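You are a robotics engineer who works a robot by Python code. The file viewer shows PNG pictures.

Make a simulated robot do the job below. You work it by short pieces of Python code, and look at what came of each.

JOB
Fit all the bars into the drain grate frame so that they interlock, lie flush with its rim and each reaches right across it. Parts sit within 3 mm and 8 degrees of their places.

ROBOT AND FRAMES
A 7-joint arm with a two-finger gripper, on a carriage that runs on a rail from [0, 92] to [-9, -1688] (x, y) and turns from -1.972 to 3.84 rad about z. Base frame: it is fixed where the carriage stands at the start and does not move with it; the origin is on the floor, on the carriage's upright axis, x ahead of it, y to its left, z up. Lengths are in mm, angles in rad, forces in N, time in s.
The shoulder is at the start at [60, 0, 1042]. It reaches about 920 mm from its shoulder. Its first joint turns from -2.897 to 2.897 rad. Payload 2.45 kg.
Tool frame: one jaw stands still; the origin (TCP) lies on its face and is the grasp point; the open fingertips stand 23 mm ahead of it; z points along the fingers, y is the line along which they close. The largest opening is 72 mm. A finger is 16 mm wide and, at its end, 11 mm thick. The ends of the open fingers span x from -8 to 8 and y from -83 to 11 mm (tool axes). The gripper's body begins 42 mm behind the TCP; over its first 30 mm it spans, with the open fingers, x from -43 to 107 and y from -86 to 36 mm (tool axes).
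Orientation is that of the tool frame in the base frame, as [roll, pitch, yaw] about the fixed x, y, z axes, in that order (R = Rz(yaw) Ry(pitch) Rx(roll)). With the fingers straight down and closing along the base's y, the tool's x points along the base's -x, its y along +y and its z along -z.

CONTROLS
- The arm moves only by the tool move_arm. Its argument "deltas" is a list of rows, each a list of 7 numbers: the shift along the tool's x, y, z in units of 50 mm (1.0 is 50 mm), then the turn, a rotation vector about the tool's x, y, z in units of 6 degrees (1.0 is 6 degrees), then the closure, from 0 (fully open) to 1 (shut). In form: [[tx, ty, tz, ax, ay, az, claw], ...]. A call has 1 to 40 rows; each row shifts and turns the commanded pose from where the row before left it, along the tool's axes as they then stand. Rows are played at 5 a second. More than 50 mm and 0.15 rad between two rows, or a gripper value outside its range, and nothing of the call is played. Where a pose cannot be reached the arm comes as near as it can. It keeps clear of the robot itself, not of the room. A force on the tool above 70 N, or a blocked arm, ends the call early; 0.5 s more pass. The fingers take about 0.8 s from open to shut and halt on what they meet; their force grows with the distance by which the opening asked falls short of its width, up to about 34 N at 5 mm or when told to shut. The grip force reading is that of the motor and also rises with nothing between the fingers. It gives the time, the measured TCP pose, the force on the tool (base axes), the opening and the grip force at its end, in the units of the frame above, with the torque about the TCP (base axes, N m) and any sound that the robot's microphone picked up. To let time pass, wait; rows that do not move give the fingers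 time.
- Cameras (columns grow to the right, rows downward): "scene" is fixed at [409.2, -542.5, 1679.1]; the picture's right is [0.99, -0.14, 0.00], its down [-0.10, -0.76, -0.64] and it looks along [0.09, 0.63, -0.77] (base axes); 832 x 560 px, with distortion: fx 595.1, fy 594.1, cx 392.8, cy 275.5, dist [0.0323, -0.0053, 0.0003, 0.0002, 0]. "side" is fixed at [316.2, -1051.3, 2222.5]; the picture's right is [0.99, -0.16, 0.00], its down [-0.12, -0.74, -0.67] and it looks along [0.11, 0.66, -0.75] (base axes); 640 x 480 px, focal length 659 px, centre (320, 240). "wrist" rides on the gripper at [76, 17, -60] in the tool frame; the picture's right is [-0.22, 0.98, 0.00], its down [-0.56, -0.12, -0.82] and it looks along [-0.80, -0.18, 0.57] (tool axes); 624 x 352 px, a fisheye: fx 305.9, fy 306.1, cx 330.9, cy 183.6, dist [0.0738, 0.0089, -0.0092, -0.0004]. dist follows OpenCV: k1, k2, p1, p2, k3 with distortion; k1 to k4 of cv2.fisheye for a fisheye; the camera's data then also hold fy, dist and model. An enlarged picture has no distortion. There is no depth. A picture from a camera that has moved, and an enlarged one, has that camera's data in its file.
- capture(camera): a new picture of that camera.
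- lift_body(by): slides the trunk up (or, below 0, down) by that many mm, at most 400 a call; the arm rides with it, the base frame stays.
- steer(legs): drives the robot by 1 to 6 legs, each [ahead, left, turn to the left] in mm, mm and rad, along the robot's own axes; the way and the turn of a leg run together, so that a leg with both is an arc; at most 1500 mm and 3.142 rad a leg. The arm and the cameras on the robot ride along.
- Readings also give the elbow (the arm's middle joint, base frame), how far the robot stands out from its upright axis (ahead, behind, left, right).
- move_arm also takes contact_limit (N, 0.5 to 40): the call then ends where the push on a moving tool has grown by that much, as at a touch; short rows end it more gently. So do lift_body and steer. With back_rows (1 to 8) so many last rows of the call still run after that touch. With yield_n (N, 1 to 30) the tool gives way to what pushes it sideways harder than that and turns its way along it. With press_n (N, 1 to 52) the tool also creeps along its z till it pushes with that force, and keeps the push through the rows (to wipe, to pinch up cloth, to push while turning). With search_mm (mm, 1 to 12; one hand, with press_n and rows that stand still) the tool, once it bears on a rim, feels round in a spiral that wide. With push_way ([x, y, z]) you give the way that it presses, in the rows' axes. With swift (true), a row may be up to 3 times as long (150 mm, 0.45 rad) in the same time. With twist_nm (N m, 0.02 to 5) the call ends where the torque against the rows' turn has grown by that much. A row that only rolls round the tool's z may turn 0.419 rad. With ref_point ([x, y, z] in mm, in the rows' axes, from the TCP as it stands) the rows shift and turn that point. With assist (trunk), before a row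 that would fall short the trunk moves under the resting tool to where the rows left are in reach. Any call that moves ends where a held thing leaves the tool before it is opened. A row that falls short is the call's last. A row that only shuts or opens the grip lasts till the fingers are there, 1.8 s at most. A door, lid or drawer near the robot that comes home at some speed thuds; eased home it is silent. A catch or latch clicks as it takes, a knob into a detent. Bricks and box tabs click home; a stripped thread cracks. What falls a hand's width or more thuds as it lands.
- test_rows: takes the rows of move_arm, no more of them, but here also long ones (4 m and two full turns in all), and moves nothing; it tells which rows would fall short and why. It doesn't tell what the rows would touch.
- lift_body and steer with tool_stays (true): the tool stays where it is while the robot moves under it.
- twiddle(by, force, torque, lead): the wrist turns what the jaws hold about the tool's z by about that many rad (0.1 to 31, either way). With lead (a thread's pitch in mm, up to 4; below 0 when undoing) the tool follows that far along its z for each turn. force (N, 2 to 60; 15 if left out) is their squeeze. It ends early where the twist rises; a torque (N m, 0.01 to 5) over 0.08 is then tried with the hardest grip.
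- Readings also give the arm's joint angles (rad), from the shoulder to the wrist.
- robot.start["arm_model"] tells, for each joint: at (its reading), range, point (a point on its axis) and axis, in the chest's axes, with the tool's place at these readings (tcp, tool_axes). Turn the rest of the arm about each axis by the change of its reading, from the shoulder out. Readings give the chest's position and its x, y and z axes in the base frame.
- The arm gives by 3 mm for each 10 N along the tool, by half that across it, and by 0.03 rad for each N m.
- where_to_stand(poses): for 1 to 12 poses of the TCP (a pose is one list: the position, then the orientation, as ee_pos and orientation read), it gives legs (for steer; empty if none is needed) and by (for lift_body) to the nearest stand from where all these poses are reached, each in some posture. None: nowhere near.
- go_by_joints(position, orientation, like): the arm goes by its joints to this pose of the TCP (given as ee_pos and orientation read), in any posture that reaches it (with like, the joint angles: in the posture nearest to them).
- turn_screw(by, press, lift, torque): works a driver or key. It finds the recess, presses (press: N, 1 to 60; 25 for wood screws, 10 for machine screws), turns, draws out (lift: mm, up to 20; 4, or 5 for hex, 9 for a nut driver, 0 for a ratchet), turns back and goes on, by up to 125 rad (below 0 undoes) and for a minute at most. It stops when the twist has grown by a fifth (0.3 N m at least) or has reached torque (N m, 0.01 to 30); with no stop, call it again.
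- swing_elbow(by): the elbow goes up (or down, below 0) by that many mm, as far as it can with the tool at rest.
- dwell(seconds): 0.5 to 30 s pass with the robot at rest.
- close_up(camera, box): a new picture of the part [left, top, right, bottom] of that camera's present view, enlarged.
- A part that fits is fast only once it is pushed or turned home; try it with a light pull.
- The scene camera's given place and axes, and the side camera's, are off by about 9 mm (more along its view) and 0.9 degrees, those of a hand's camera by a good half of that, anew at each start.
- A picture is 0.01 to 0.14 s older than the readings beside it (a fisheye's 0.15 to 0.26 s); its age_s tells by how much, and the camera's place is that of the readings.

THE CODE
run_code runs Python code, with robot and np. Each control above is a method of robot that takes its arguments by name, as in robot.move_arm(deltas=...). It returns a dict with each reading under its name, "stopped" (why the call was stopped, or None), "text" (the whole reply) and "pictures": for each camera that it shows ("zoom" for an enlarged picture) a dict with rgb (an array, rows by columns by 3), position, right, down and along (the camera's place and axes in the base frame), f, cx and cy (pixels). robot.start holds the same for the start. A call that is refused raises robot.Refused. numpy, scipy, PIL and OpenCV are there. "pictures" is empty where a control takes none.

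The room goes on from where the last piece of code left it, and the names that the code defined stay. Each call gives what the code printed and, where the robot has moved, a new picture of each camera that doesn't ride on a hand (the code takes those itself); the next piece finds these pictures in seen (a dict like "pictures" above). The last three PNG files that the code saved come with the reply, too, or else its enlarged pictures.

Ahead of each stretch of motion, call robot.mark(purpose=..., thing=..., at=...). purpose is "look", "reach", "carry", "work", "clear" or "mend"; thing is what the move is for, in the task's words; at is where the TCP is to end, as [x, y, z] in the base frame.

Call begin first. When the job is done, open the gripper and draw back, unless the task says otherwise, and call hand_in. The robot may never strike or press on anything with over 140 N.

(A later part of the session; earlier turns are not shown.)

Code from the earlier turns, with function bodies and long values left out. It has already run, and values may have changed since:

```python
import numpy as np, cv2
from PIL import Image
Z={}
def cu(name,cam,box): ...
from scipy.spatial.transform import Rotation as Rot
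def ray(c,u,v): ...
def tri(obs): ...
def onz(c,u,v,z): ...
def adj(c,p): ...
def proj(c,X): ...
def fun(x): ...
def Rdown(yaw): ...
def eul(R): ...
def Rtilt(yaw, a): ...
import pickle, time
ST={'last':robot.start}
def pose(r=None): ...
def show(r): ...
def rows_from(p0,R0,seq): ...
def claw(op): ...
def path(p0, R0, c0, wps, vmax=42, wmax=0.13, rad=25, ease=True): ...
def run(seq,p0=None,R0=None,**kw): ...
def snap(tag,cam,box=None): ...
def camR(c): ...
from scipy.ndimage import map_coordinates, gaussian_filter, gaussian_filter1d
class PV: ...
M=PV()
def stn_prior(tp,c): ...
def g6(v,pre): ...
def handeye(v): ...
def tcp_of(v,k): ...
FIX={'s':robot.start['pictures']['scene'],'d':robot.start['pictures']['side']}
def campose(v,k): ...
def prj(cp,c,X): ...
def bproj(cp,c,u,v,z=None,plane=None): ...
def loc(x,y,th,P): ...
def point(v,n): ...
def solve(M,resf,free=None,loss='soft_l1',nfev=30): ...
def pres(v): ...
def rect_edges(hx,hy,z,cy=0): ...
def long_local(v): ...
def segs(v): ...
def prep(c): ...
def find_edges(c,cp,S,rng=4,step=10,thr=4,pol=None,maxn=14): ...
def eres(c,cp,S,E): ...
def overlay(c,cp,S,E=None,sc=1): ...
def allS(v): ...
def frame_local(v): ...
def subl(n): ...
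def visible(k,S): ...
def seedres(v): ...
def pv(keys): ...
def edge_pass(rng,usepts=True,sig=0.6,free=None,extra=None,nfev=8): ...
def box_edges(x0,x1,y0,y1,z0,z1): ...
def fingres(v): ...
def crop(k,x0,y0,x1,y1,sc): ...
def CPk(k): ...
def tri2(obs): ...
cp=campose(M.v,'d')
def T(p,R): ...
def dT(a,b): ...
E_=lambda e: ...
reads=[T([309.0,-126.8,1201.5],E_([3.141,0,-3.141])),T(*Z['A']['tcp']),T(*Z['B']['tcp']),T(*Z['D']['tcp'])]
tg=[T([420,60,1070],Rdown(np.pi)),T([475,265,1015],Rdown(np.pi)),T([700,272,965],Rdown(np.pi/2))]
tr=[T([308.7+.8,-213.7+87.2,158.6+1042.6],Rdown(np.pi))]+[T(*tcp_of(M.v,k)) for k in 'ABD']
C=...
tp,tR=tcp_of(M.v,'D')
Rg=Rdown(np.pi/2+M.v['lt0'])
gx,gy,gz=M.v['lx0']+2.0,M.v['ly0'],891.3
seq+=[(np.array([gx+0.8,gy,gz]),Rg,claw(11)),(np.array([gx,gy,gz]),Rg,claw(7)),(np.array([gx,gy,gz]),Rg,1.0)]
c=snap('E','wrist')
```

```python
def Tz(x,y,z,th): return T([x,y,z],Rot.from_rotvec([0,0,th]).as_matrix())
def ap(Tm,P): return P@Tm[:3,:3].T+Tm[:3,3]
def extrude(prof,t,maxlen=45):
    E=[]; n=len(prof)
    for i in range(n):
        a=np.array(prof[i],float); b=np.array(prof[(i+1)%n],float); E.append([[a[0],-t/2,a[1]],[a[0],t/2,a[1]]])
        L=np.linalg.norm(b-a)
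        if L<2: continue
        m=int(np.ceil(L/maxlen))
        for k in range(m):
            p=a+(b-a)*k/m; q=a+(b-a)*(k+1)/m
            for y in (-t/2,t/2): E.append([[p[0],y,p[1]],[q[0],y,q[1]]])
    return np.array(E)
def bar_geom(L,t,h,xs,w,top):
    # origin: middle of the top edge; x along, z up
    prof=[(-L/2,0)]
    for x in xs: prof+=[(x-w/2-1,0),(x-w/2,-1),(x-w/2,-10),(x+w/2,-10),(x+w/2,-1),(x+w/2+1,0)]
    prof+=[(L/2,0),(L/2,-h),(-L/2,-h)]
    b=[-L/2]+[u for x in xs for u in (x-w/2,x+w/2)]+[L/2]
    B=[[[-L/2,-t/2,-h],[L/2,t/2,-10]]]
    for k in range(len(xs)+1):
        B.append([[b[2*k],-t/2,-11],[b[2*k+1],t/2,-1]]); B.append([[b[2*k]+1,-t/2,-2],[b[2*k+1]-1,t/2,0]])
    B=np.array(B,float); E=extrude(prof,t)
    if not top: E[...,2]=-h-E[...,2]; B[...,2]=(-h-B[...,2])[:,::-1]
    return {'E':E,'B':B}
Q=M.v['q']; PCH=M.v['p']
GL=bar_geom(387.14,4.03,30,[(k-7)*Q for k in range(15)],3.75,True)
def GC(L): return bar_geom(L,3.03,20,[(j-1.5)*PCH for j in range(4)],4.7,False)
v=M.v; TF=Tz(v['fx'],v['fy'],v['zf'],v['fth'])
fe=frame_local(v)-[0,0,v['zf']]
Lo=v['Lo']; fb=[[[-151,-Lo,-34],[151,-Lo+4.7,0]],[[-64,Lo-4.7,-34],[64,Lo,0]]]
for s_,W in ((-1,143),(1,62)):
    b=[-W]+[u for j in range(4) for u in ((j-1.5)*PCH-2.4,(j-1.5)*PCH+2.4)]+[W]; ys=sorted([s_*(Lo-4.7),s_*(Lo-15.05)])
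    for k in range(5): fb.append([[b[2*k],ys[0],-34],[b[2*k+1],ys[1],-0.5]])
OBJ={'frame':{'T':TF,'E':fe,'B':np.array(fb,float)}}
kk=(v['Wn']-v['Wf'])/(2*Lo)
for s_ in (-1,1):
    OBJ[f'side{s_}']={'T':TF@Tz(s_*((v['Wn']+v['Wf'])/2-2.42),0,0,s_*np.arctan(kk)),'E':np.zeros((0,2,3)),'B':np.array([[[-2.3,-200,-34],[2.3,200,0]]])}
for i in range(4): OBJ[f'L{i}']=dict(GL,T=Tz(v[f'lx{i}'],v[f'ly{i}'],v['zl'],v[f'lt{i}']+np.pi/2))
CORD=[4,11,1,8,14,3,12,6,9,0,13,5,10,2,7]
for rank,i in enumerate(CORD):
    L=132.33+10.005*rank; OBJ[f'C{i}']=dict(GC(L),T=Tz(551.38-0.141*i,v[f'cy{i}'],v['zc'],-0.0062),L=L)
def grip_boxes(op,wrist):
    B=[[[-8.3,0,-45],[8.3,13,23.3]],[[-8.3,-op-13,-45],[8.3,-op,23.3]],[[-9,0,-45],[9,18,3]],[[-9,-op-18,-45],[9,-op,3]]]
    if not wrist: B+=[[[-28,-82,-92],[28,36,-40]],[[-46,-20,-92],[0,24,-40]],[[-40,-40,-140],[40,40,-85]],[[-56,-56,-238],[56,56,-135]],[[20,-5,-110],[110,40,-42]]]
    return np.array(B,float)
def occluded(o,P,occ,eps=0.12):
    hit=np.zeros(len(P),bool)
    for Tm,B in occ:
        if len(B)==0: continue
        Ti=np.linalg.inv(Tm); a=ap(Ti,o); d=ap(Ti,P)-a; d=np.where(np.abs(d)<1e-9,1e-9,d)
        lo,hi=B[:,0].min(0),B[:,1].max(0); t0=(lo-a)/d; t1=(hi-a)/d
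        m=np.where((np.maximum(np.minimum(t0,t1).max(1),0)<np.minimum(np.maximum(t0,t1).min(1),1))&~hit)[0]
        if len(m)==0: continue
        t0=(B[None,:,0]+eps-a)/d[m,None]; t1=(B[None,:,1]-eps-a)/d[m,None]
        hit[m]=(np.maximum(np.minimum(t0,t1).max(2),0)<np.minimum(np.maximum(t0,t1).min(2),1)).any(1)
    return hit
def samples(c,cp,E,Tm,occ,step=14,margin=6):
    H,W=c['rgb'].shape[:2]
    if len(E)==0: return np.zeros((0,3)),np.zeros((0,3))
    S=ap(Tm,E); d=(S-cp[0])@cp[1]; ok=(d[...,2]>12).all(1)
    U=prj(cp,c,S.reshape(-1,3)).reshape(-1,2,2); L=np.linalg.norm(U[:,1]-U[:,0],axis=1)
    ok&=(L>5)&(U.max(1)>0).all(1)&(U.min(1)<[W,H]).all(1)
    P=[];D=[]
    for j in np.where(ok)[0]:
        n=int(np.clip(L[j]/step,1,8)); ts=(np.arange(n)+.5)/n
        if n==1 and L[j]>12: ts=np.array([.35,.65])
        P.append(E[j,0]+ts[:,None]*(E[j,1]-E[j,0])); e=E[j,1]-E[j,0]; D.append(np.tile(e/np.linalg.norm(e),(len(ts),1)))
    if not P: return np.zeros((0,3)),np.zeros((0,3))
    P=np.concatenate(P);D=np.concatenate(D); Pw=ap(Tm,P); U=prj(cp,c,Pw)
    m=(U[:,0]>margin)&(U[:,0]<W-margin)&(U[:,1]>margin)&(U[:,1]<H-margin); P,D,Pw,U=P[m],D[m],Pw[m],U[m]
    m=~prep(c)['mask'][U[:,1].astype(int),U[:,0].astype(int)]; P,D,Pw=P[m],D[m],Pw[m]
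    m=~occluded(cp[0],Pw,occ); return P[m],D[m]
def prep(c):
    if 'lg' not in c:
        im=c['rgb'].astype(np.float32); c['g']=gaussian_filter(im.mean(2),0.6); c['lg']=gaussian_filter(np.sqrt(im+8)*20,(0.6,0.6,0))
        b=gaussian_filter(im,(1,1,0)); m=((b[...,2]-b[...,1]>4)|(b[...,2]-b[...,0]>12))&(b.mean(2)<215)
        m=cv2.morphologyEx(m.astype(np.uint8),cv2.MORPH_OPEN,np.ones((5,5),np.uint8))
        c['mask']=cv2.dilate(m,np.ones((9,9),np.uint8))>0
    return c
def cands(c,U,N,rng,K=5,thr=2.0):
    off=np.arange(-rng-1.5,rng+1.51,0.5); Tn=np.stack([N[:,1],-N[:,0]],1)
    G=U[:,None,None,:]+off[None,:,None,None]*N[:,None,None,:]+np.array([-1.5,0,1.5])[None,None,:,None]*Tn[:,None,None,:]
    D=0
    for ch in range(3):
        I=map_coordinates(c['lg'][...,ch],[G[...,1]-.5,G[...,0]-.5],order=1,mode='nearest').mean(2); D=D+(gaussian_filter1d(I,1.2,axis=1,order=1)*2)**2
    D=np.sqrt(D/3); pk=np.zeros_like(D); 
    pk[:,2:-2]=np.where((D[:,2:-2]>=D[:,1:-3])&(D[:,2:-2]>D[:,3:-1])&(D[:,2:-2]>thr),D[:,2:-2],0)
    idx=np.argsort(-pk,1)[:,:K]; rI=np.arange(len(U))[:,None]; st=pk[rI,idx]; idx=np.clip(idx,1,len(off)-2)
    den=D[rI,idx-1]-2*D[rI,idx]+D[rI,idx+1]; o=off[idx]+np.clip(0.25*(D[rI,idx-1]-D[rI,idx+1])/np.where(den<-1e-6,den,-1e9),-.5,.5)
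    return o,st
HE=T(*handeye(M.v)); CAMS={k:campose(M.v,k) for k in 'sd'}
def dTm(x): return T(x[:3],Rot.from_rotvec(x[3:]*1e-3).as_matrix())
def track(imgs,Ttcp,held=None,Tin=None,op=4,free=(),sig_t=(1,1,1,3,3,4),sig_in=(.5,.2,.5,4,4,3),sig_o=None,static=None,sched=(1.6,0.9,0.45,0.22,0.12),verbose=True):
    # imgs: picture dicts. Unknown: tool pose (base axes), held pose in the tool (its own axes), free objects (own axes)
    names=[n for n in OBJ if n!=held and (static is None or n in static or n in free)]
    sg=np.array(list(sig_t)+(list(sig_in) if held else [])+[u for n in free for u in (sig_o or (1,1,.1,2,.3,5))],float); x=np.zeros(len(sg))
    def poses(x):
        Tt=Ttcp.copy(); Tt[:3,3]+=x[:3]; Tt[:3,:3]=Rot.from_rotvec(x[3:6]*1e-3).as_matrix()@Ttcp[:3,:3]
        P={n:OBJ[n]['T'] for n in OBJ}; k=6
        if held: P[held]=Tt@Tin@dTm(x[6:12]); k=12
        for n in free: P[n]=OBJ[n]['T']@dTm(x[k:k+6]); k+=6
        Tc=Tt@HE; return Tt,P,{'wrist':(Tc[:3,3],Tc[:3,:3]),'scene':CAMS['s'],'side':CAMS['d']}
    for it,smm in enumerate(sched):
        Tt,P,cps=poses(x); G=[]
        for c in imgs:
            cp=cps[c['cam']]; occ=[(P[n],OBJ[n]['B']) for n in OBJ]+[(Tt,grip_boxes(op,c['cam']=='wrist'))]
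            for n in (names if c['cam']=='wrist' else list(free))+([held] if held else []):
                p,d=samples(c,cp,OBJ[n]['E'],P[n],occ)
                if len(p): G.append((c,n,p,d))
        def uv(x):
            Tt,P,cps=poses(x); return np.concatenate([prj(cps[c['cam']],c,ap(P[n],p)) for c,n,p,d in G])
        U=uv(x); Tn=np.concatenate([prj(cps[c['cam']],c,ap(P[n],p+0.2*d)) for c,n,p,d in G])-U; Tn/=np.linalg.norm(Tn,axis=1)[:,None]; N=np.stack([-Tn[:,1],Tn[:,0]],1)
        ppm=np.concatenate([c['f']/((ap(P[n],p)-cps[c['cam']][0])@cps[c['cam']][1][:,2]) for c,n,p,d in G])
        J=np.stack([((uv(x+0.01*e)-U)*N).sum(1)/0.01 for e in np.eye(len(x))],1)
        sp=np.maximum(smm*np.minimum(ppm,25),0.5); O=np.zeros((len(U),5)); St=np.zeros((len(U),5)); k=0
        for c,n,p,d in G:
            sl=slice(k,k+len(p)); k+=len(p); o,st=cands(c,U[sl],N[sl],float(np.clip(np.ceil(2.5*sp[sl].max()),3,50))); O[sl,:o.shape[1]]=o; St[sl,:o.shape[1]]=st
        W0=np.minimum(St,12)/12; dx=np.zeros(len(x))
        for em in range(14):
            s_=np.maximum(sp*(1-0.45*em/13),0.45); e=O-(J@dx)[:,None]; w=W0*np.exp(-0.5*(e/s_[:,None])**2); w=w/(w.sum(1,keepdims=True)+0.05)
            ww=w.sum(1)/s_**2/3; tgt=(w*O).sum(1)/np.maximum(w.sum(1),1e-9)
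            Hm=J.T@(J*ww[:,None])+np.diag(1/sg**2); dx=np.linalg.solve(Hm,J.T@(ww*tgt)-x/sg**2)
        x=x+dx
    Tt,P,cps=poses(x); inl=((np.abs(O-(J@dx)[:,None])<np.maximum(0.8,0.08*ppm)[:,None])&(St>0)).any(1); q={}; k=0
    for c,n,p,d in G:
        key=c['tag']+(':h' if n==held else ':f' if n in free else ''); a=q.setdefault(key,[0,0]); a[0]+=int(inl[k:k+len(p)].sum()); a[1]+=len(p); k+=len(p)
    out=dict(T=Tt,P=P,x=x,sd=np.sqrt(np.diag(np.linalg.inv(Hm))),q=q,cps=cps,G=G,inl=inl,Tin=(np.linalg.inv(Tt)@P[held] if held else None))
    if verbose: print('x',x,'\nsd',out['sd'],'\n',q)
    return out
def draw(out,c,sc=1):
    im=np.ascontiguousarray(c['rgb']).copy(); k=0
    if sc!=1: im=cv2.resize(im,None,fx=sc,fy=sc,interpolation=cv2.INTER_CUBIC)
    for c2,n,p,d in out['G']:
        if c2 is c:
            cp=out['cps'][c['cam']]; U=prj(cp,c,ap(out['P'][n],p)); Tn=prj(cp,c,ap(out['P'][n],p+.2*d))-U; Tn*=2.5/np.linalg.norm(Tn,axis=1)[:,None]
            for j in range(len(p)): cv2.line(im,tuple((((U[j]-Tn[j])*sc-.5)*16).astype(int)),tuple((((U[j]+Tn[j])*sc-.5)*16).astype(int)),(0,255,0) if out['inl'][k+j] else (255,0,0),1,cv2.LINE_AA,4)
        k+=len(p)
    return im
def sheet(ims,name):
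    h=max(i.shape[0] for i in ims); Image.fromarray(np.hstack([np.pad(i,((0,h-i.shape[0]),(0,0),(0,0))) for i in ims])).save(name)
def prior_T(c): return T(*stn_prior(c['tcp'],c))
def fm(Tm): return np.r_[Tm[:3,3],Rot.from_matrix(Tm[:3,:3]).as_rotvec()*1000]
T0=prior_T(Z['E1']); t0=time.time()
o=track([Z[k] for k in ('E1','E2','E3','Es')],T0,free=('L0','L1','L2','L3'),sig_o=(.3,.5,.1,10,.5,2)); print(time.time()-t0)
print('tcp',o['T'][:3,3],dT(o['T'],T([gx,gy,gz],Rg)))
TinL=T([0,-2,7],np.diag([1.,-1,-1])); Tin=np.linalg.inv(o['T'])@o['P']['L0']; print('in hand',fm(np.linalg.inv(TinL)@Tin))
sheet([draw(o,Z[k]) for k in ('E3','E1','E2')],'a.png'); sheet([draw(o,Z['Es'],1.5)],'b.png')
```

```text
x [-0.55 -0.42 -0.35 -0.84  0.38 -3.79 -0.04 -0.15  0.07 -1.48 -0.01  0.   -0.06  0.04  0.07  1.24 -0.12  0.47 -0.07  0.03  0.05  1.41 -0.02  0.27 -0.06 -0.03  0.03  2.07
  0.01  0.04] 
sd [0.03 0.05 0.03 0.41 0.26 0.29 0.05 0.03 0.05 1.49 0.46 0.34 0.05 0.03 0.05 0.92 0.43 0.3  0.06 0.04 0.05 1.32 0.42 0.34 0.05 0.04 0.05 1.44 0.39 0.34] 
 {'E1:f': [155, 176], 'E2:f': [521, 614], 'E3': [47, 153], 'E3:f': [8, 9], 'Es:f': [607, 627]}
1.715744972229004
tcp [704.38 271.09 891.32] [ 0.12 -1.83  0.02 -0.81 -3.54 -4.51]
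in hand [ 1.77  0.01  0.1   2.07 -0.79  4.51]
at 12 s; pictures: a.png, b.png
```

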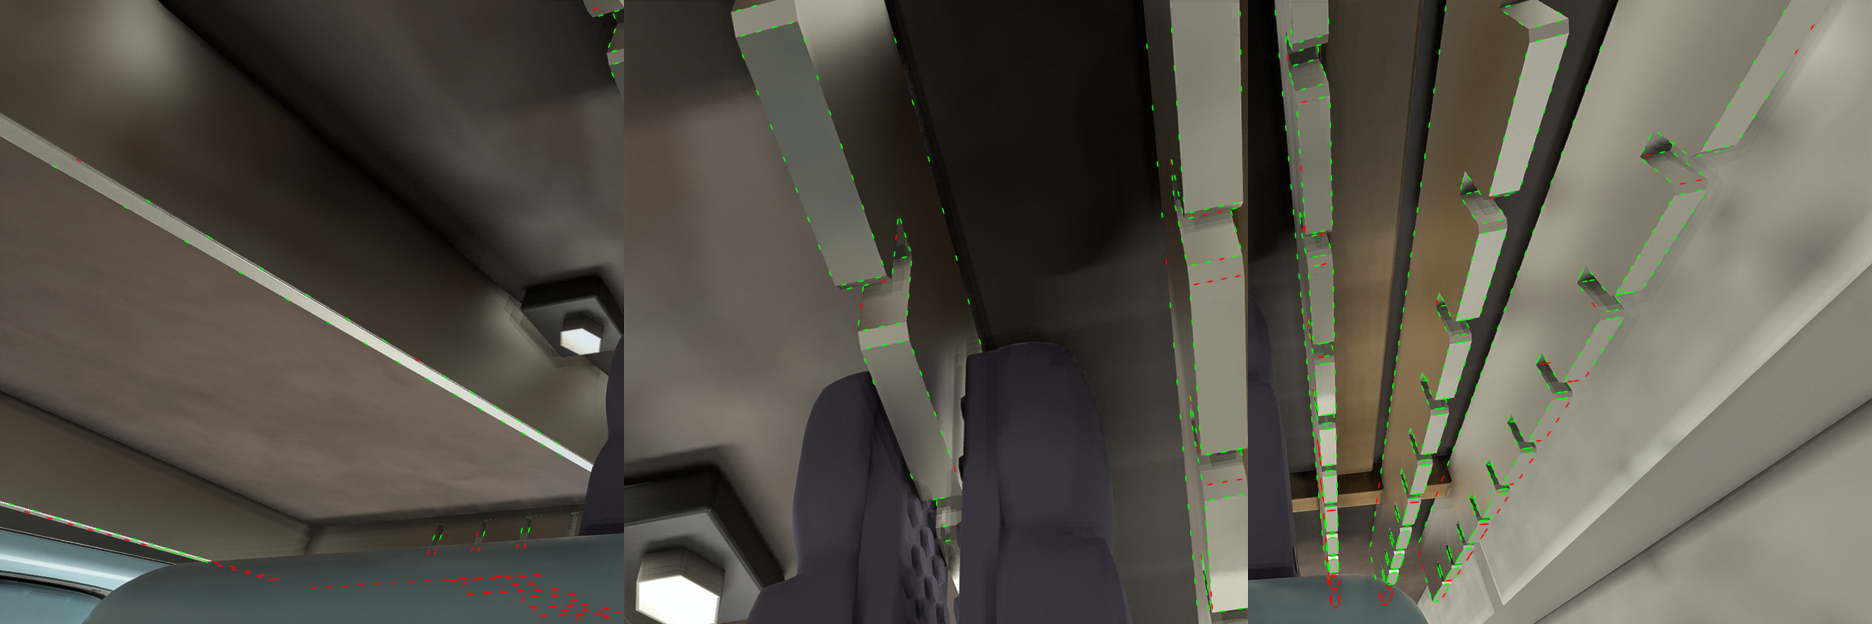

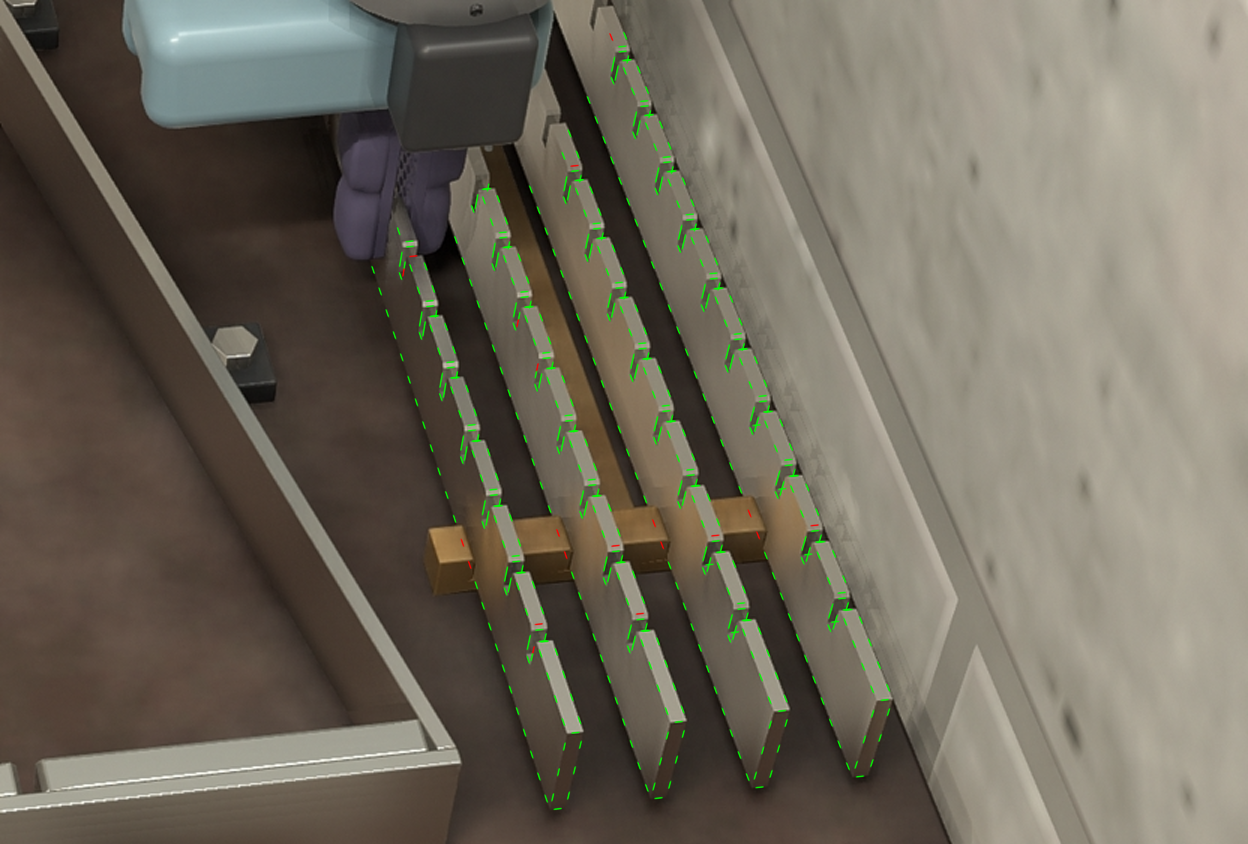

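```python
def rowT(row): return T(np.array(row[:3])*50,Rot.from_rotvec(np.array(row[3:6])*np.radians(6)).as_matrix())
CH=C@(np.linalg.inv(T(tp,tR))@T([gx,gy,gz],Rg))   # commanded pose by adding up all rows
LOG=[('E',CH.copy(),o['T'].copy(),T(*pose()))]
print('true-chain',dT(o['T'],CH))
def run(seq,p0,R0,**kw):
    global CH
    rows=rows_from(p0,R0,seq); r=robot.move_arm(deltas=rows,**kw); ST['last']=r; ST['c']=seq[-1][2]
    for row in rows: CH=CH@rowT(row)
    show(r); return r
def slotT(j): return TF@Tz((j-1.5)*PCH,0,0.05,np.pi/2)
def up(Tm,dz,dx=0,dy=0): m=Tm.copy(); m[:3,3]+=[dx,dy,dz]; return m
def wp(Tm,c): return (Tm[:3,3].copy(),Tm[:3,:3].copy(),c)
Tin=TinL@dTm(np.array([1.77,0,0.1,0,-0.8,0]))
Tn=o['T']; goal=slotT(0)@np.linalg.inv(Tin)
robot.mark(purpose='carry',thing='first long bar',at=list(goal[:3,3]))
seq=[wp(up(Tn,4),1),wp(up(Tn,13),1),wp(up(Tn,30),1),wp(up(Tn,46,dx=-4),1)]
seq+=path(*seq[-1],[wp(up(goal,54,dx=150),1),wp(up(goal,54,dx=30),1),wp(up(goal,48,dx=3),1)],vmax=38)
seq+=[wp(up(goal,41),1),wp(up(goal,36),1)]
r=run(seq,Tn[:3,3],Tn[:3,:3])
def shots_long(tag):
    ims=[snap(tag+'1','wrist',[230,0,400,170]),snap(tag+'2','wrist',[350,0,624,280]),snap(tag+'3','wrist',[20,40,270,290]),snap(tag+'4','wrist',[200,200,440,290])]
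    b=ap(prior_T(ims[0])@Tin,np.array([[-193,0,-30.],[0,0,0]])); u=prj(CAMS['s'],FIX['s'],b)
    cx=u[:,0].mean(); ims.append(snap(tag+'s','scene',[int(cx-70),int(u[0,1]-82),int(cx+70),int(u[0,1]+12)]))
    return ims
ims=shots_long('F'); o=track(ims,prior_T(ims[0]),held='L0',Tin=Tin)
LOG.append(('F',CH.copy(),o['T'].copy(),T(*pose()))); print('true-chain',dT(o['T'],CH),'true-goal',dT(o['T'],up(goal,36)))
print('in hand',fm(np.linalg.inv(TinL)@o['Tin']))
def ends(Tb,Tg,L=387.1,h=30): return ap(np.linalg.inv(Tg)@Tb,np.array([[-L/2,0,-h],[L/2,0,-h]]))-[[-L/2,0,0],[L/2,0,0]]
print('bottom ends vs slot (along,left,above rim)',ends(o['P']['L0'],slotT(0)))
sheet([draw(o,ims[k]) for k in (2,0,1)],'a.png'); sheet([draw(o,ims[4]),draw(o,ims[3])],'b.png')
```

```text
true-chain [-0.67 -1.   -2.22  1.16  1.07 -0.02]
t 14.8 p [480.2 274.2 928.2] yaw 89.78 zaxis(mrad) [-0.59  1.  ] F [-0.3  0.5 -2.5] M [-0.02, 0.0, -0.02] open 3.9 gf 32.4 stop None
x [-0.35  0.08  0.93 -0.5   2.19 -1.87 -0.28  0.15 -0.7  -0.68 -0.87  0.89] 
sd [0.06 0.13 0.06 0.27 0.32 0.34 0.05 0.03 0.09 1.32 1.   0.38] 
 {'F1': [1, 1], 'F1:h': [52, 67], 'F2': [298, 407], 'F3': [21, 32], 'F3:h': [9, 13], 'F4': [62, 106], 'F4:h': [1, 4], 'Fs:h': [138, 179]}
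true-chain [-0.44  0.24  0.1   1.93  2.93  1.01] true-goal [0.19 1.28 2.08 0.77 1.86 1.03]
in hand [ 1.49  0.15 -0.61 -0.68 -1.67  0.89]
bottom ends vs slot (along,left,above rim) [[ 1.05 -0.35  7.06]
 [ 1.05  0.39  7.69]]
at 15 s; pictures: scene, side, a.png, b.png
```

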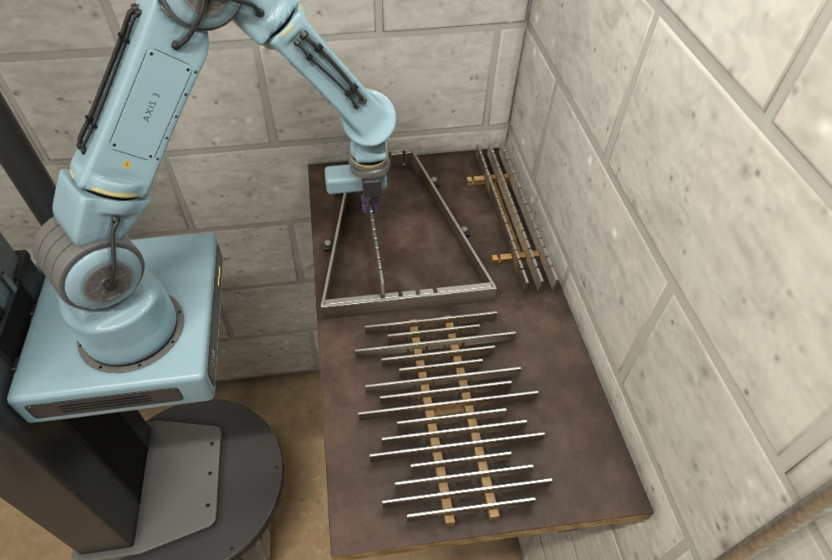

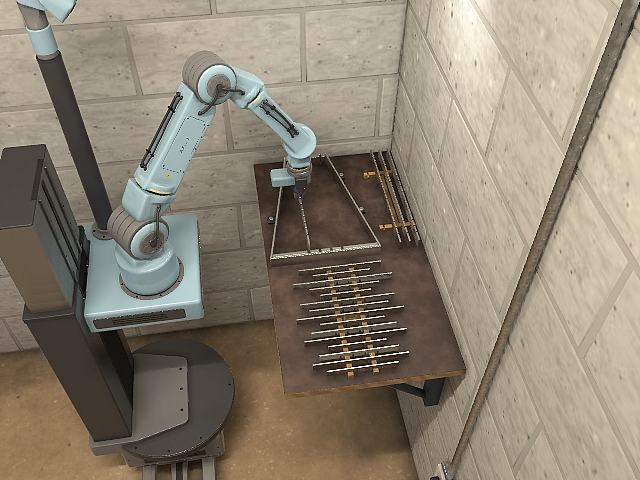

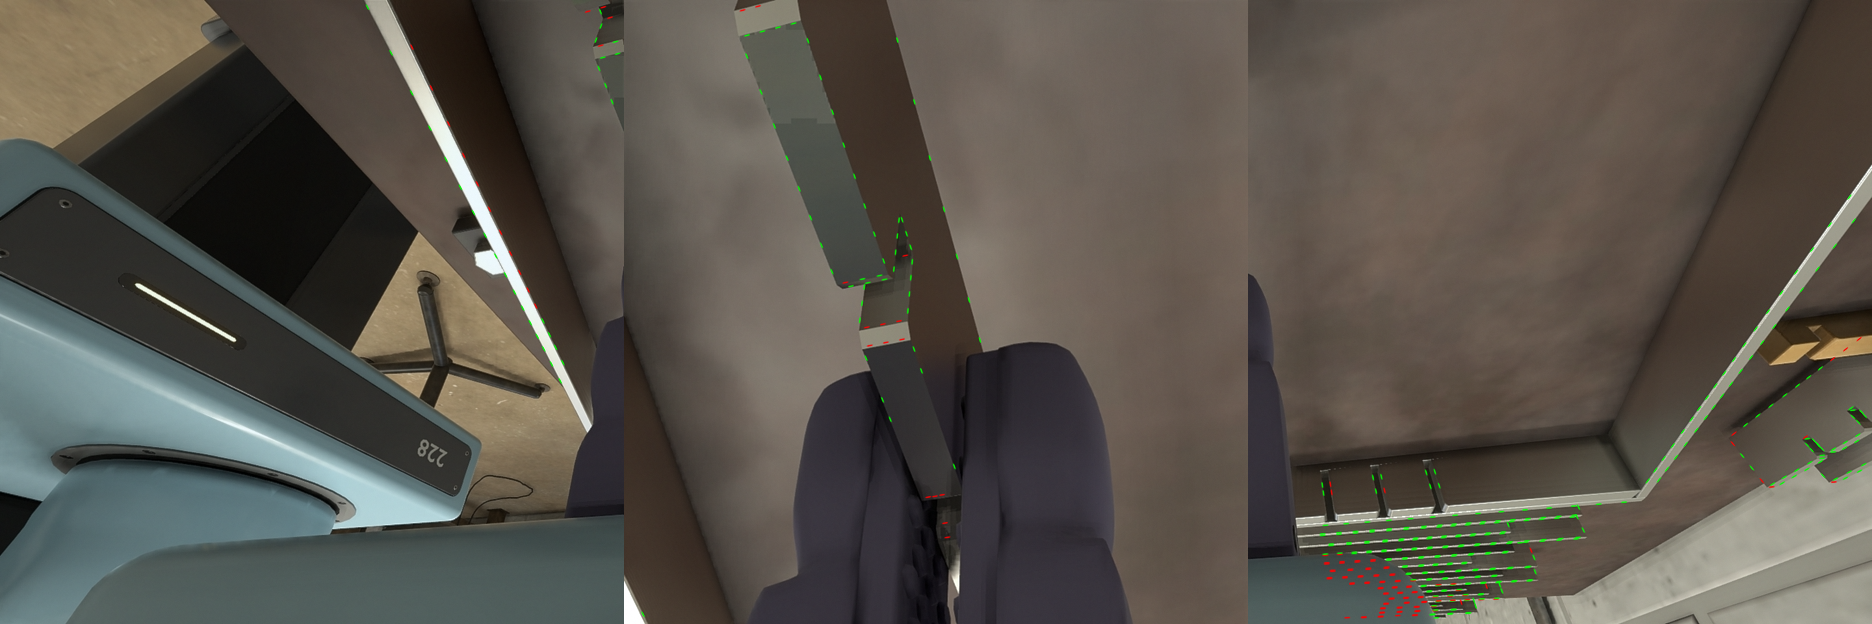

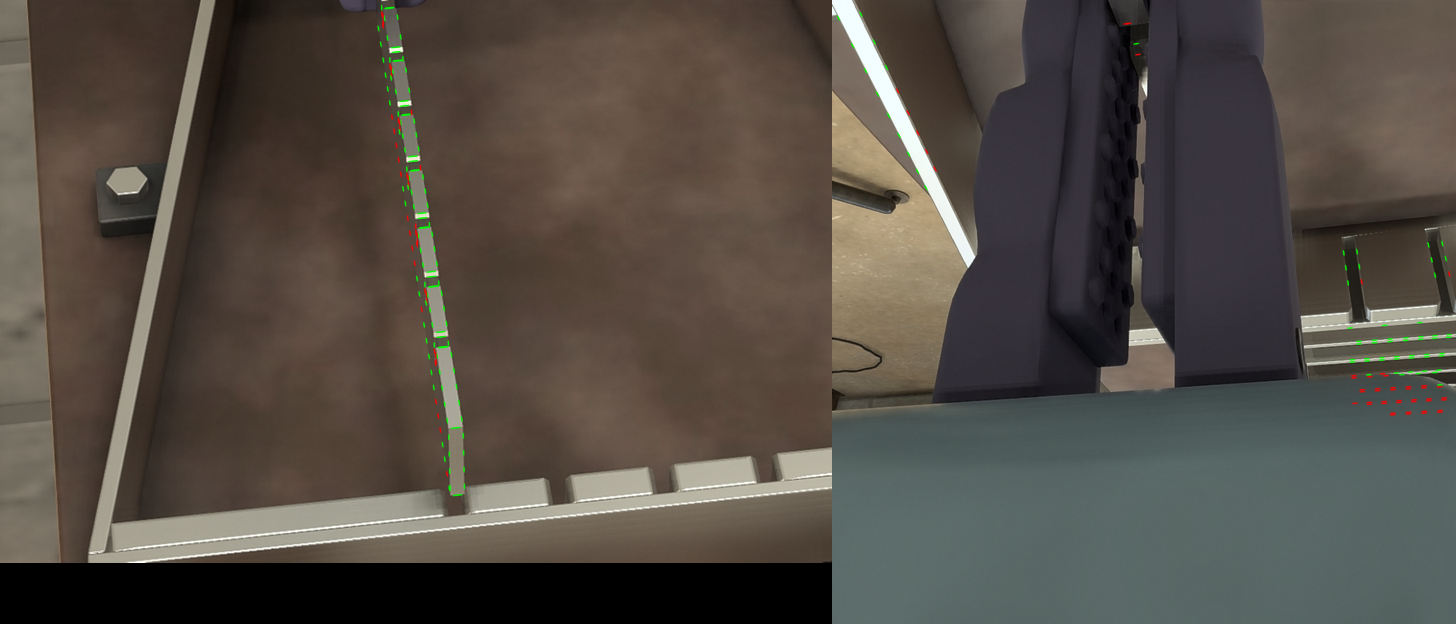

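```python
_gb=grip_boxes
def grip_boxes(op,wrist):
    B=_gb(op,wrist)
    return np.concatenate([B,[[[-27,-82,-100],[27,37,-41]]]]) if wrist else B
ims.append(snap('F5','wrist',[385,200,505,290])); ims.append(snap('F6','wrist',[470,120,624,260]))
W=[ims[k] for k in (0,1,2,3,5,6)]
o1=track(W,prior_T(ims[0]),held='L0',Tin=Tin,sig_in=(.5,.2,.2,4,4,3))
print('true-goal',dT(o1['T'],up(goal,36)),'in hand',fm(np.linalg.inv(TinL)@o1['Tin'])); print(ends(o1['P']['L0'],slotT(0)))
o2=track([ims[4]],o1['T'],held='L0',Tin=o1['Tin'],sig_t=(1e-3,)*6,sig_in=(2,1,.01,4,.01,5))
print(ends(o2['P']['L0'],slotT(0)))
sheet([draw(o1,ims[k]) for k in (5,6,0)],'a.png')
cp=CAMS['s']; im=overlay(ims[4],cp,ap(TF,fe),sc=2); sheet([im[700:1126,100:1664]],'b.png')
```

```text
x [-0.28  0.36  0.97 -0.55  2.35 -2.58  0.02 -0.03  0.02  1.3   0.53  0.69] 
sd [0.08 0.16 0.06 0.53 0.48 0.39 0.06 0.04 0.08 1.61 2.75 1.28] 
 {'F1': [2, 2], 'F1:h': [69, 71], 'F2': [102, 113], 'F3': [16, 32], 'F3:h': [13, 13], 'F4': [23, 29], 'F4:h': [6, 7], 'F5': [34, 34], 'F6': [69, 75]}
true-goal [0.26 1.56 2.12 0.72 2.02 0.33] in hand [ 1.79 -0.03  0.12  1.3  -0.27  0.69]
[[ 1.59 -0.36  8.11]
 [ 1.59  0.03  8.17]]
x [-0.   -0.   -0.   -0.   -0.    0.   -1.46  0.21 -0.   -1.44  0.    0.17] 
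sd [0.   0.   0.   0.   0.   0.   0.04 0.06 0.01 1.96 0.01 0.46] 
 {'Fs:h': [135, 179]}
[[ 0.13 -0.23  8.11]
 [ 0.13  0.23  8.17]]
at 15 s; pictures: a.png, b.png
```

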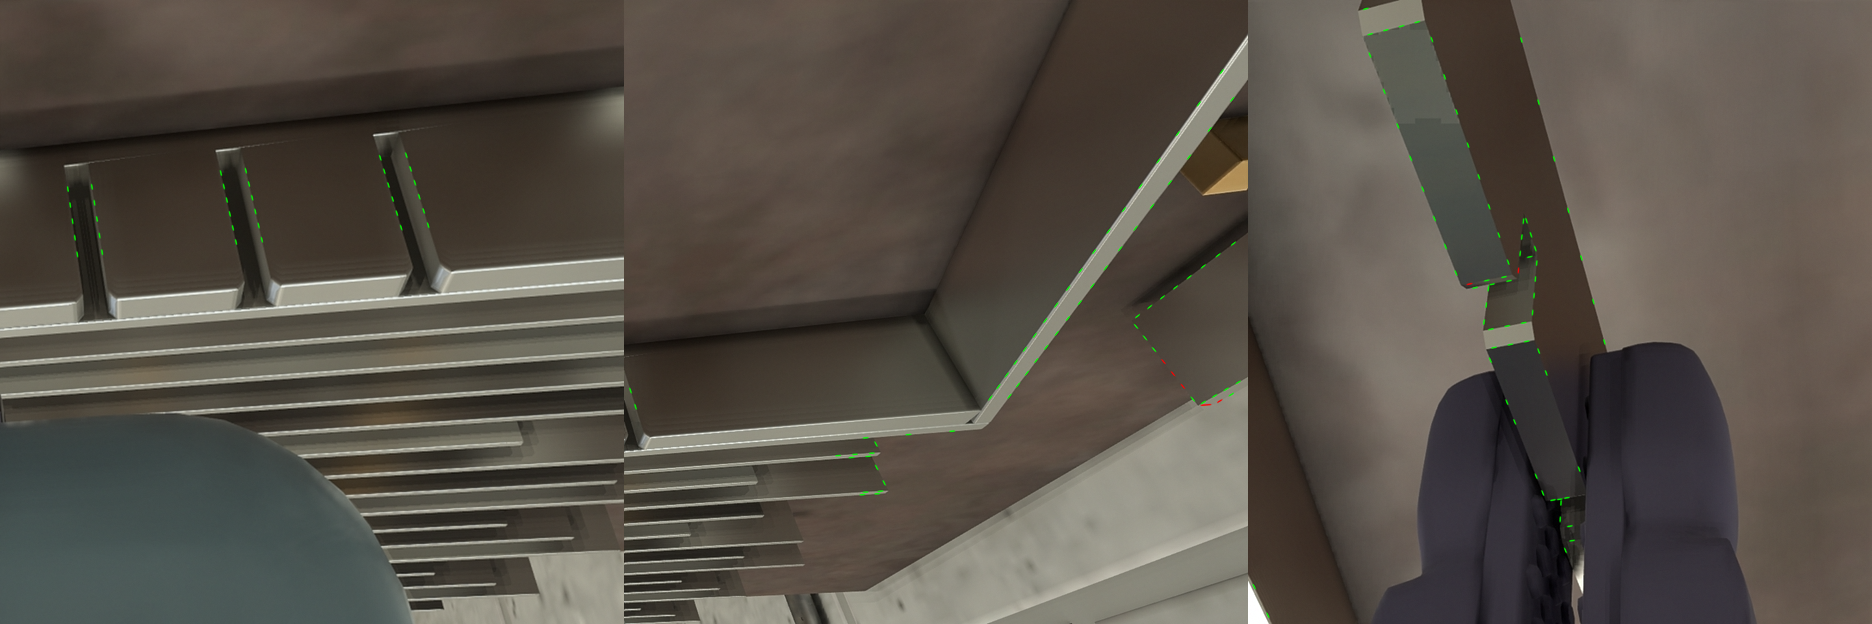

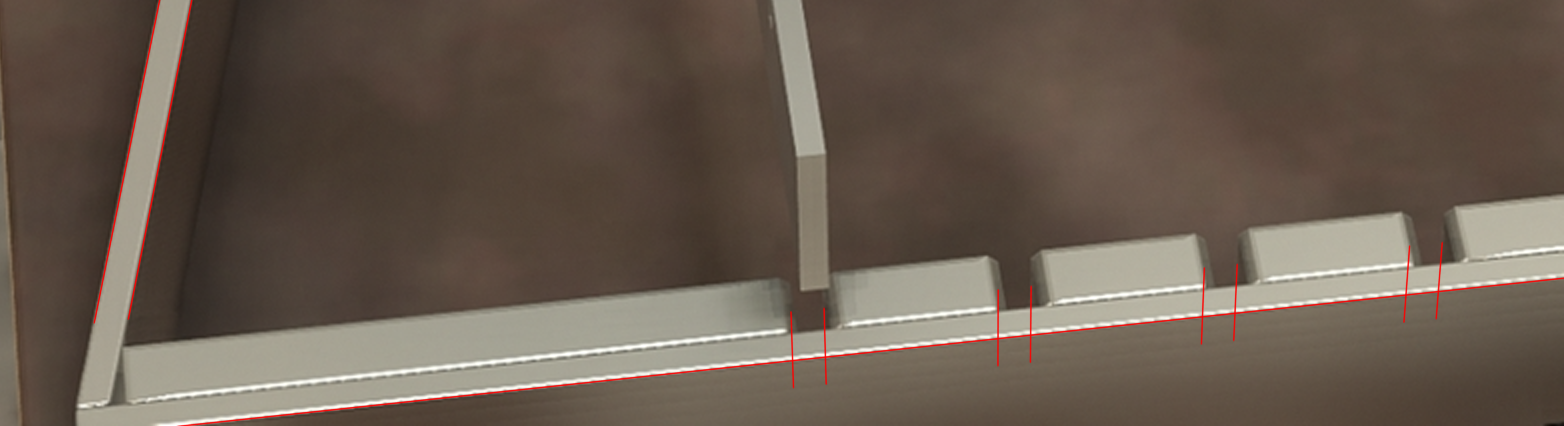

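```python
def grip_boxes(op,wrist):
    B=_gb(op,wrist)
    return np.concatenate([B,[[[-22,-80,-100],[21,33,-42.5]]]]) if wrist else B
ex=[]
for s_,Wd in ((-1,138),(1,59)):
    b=[-Wd]+[u for j in range(4) for u in ((j-1.5)*PCH-3.9,(j-1.5)*PCH+3.9)]+[Wd]; y=s_*(Lo-15.05)
    for k in range(5): ex.append([[b[2*k],y,-0.1],[b[2*k+1],y,-0.1]])
OBJ['frame']['E']=np.concatenate([fe,ex])
for d0 in (0,-0.7,-1.5):
    oo=track(ims,up(o1['T'],0,dy=d0),held='L0',Tin=o1['Tin'],sig_in=(.1,.1,.1,2,2,2),sched=(0.5,0.3,0.2,0.12,0.1),verbose=False)
    print(d0,oo['q'],sum(a for a,b in oo['q'].values())); print(' true-goal',dT(oo['T'],up(goal,36)),'in hand',fm(np.linalg.inv(TinL)@oo['Tin']),ends(oo['P']['L0'],slotT(0)).ravel())
sheet([draw(oo,ims[k]) for k in (5,6,2)],'a.png'); sheet([draw(oo,ims[4],2)[:,500:1200]],'b.png')
```

```text
0 {'F1': [1, 1], 'F1:h': [63, 72], 'F2': [204, 220], 'F3': [22, 32], 'F3:h': [11, 13], 'F4': [52, 64], 'F4:h': [4, 7], 'Fs:h': [122, 179], 'F5': [168, 177], 'F6': [178, 187]} 825
 true-goal [0.09 1.15 2.02 1.19 1.01 1.19] in hand [ 1.69  0.02 -0.14  1.09 -4.49  0.48] [ 1.22 -0.32  6.84  1.22  0.32  8.73]
-0.7 {'F1': [1, 1], 'F1:h': [63, 72], 'F2': [204, 220], 'F3': [22, 32], 'F3:h': [11, 13], 'F4': [52, 64], 'F4:h': [4, 7], 'Fs:h': [122, 179], 'F5': [168, 177], 'F6': [178, 187]} 825
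 true-goal [0.09 1.14 2.02 1.2  1.   1.2 ] in hand [ 1.69  0.02 -0.14  1.08 -4.44  0.48] [ 1.22 -0.32  6.85  1.21  0.33  8.72]
-1.5 {'F1': [1, 1], 'F1:h': [63, 72], 'F2': [204, 220], 'F3': [22, 32], 'F3:h': [11, 13], 'F4': [52, 64], 'F4:h': [4, 7], 'Fs:h': [123, 179], 'F5': [168, 177], 'F6': [178, 187]} 826
 true-goal [0.09 1.13 2.02 1.21 0.99 1.21] in hand [ 1.69  0.02 -0.14  1.08 -4.38  0.48] [ 1.21 -0.32  6.86  1.2   0.33  8.71]
at 15 s; pictures: a.png, b.png
```

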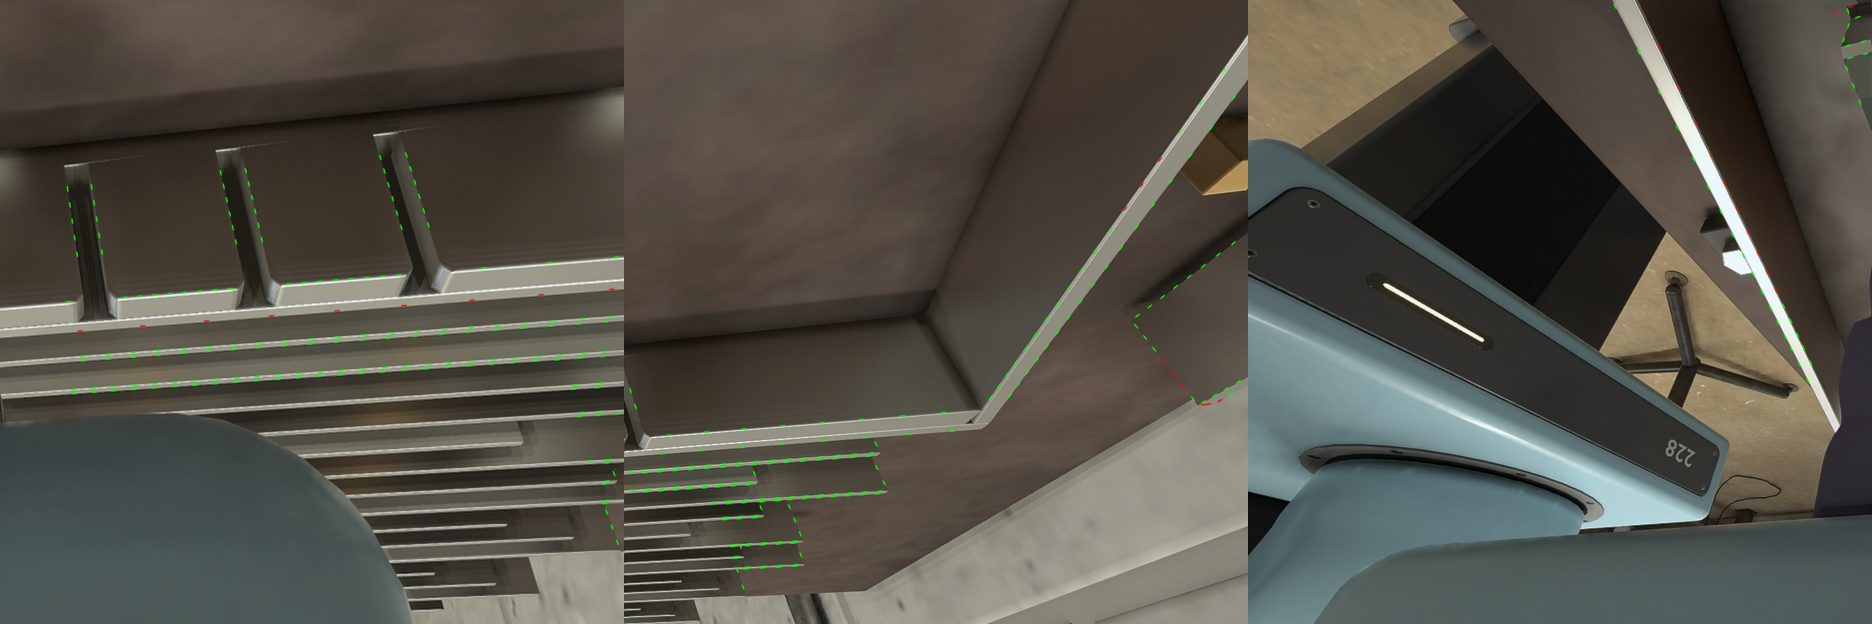

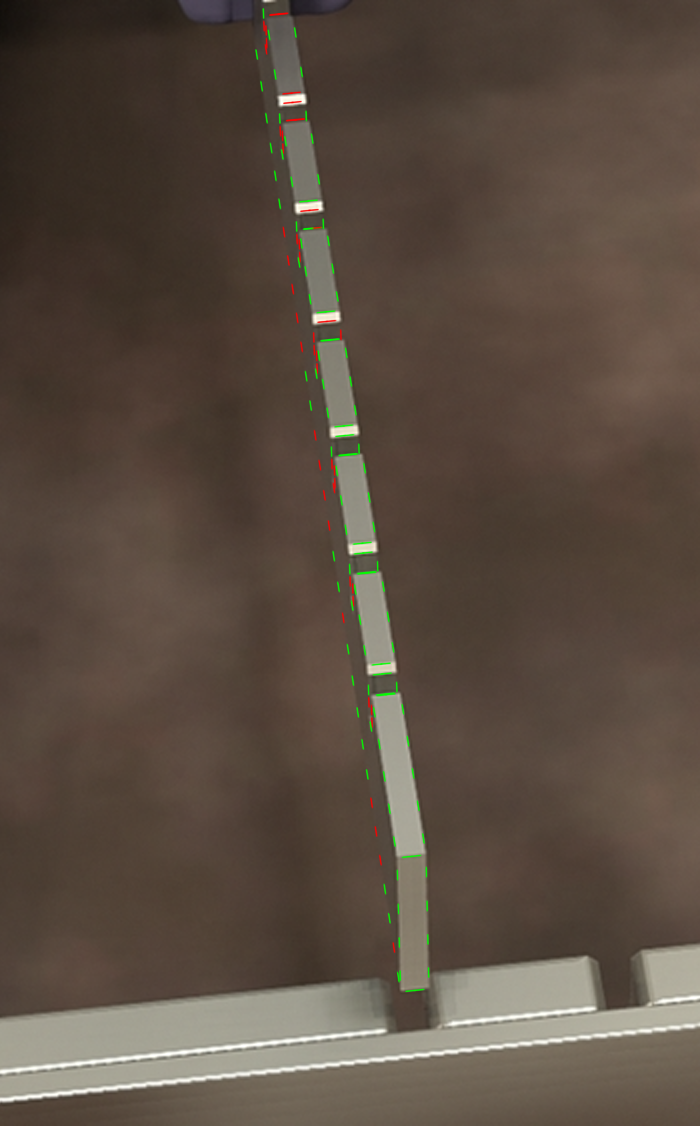

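```python
rr=robot.capture(camera='wrist'); print(rr['text'][:300], rr.get('time'), rr['pictures']['wrist']['age_s'])
r=robot.dwell(seconds=0.5); ST['last']=r; show(r)
def shots_long(tag):
    ims=[snap(tag+'1','wrist',[230,0,400,170]),snap(tag+'2','wrist',[470,120,624,260]),snap(tag+'3','wrist',[20,40,270,290]),snap(tag+'4','wrist',[385,200,505,290]),snap(tag+'5','wrist',[350,0,624,280])]
    b=ap(prior_T(ims[0])@Tin,np.array([[-193,0,-30.],[0,0,0]])); u=prj(CAMS['s'],FIX['s'],b)
    cx=u[:,0].mean(); ims.append(snap(tag+'s','scene',[int(cx-70),int(u[0,1]-82),int(cx+70),int(u[0,1]+12)]))
    return ims
ims2=shots_long('G')
for sel in (ims2[:5],ims2):
    oo=track(sel,prior_T(ims2[0]),held='L0',Tin=o1['Tin'],sig_in=(.2,.1,.2,3,3,2),verbose=False)
    print(oo['q']); print(' true-goal',dT(oo['T'],up(goal,36)),'in hand',fm(np.linalg.inv(TinL)@oo['Tin']),ends(oo['P']['L0'],slotT(0)).ravel())
```

```text
taken None 0.235
t 15.3 p [480.3 274.2 927.9] yaw 89.78 zaxis(mrad) [-0.59  1.  ] F [ 0.   0.9 -3.3] M [-0.02, -0.05, 0.03] open 3.9 gf 32.1 stop None
{'G1:h': [69, 72], 'G2': [168, 176], 'G3': [21, 33], 'G3:h': [12, 13], 'G4': [125, 128], 'G5': [184, 197]}
 true-goal [0.34 1.67 0.47 0.54 2.23 0.34] in hand [ 1.78 -0.03  0.12  1.46  0.08  0.78] [ 1.68 -0.45  6.57  1.68 -0.02  6.43]
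{'G1:h': [67, 72], 'G2': [168, 176], 'G3': [24, 33], 'G3:h': [12, 13], 'G4': [123, 128], 'G5': [184, 197], 'Gs:h': [135, 179]}
 true-goal [0.32 1.53 0.44 0.69 1.99 0.56] in hand [ 1.72  0.   -0.03  1.05 -1.34  0.77] [ 1.52 -0.46  6.08  1.52  0.06  6.55]
at 15 s; pictures: scene, side, 117_zoom.png, 118_zoom.png, 119_zoom.png
```

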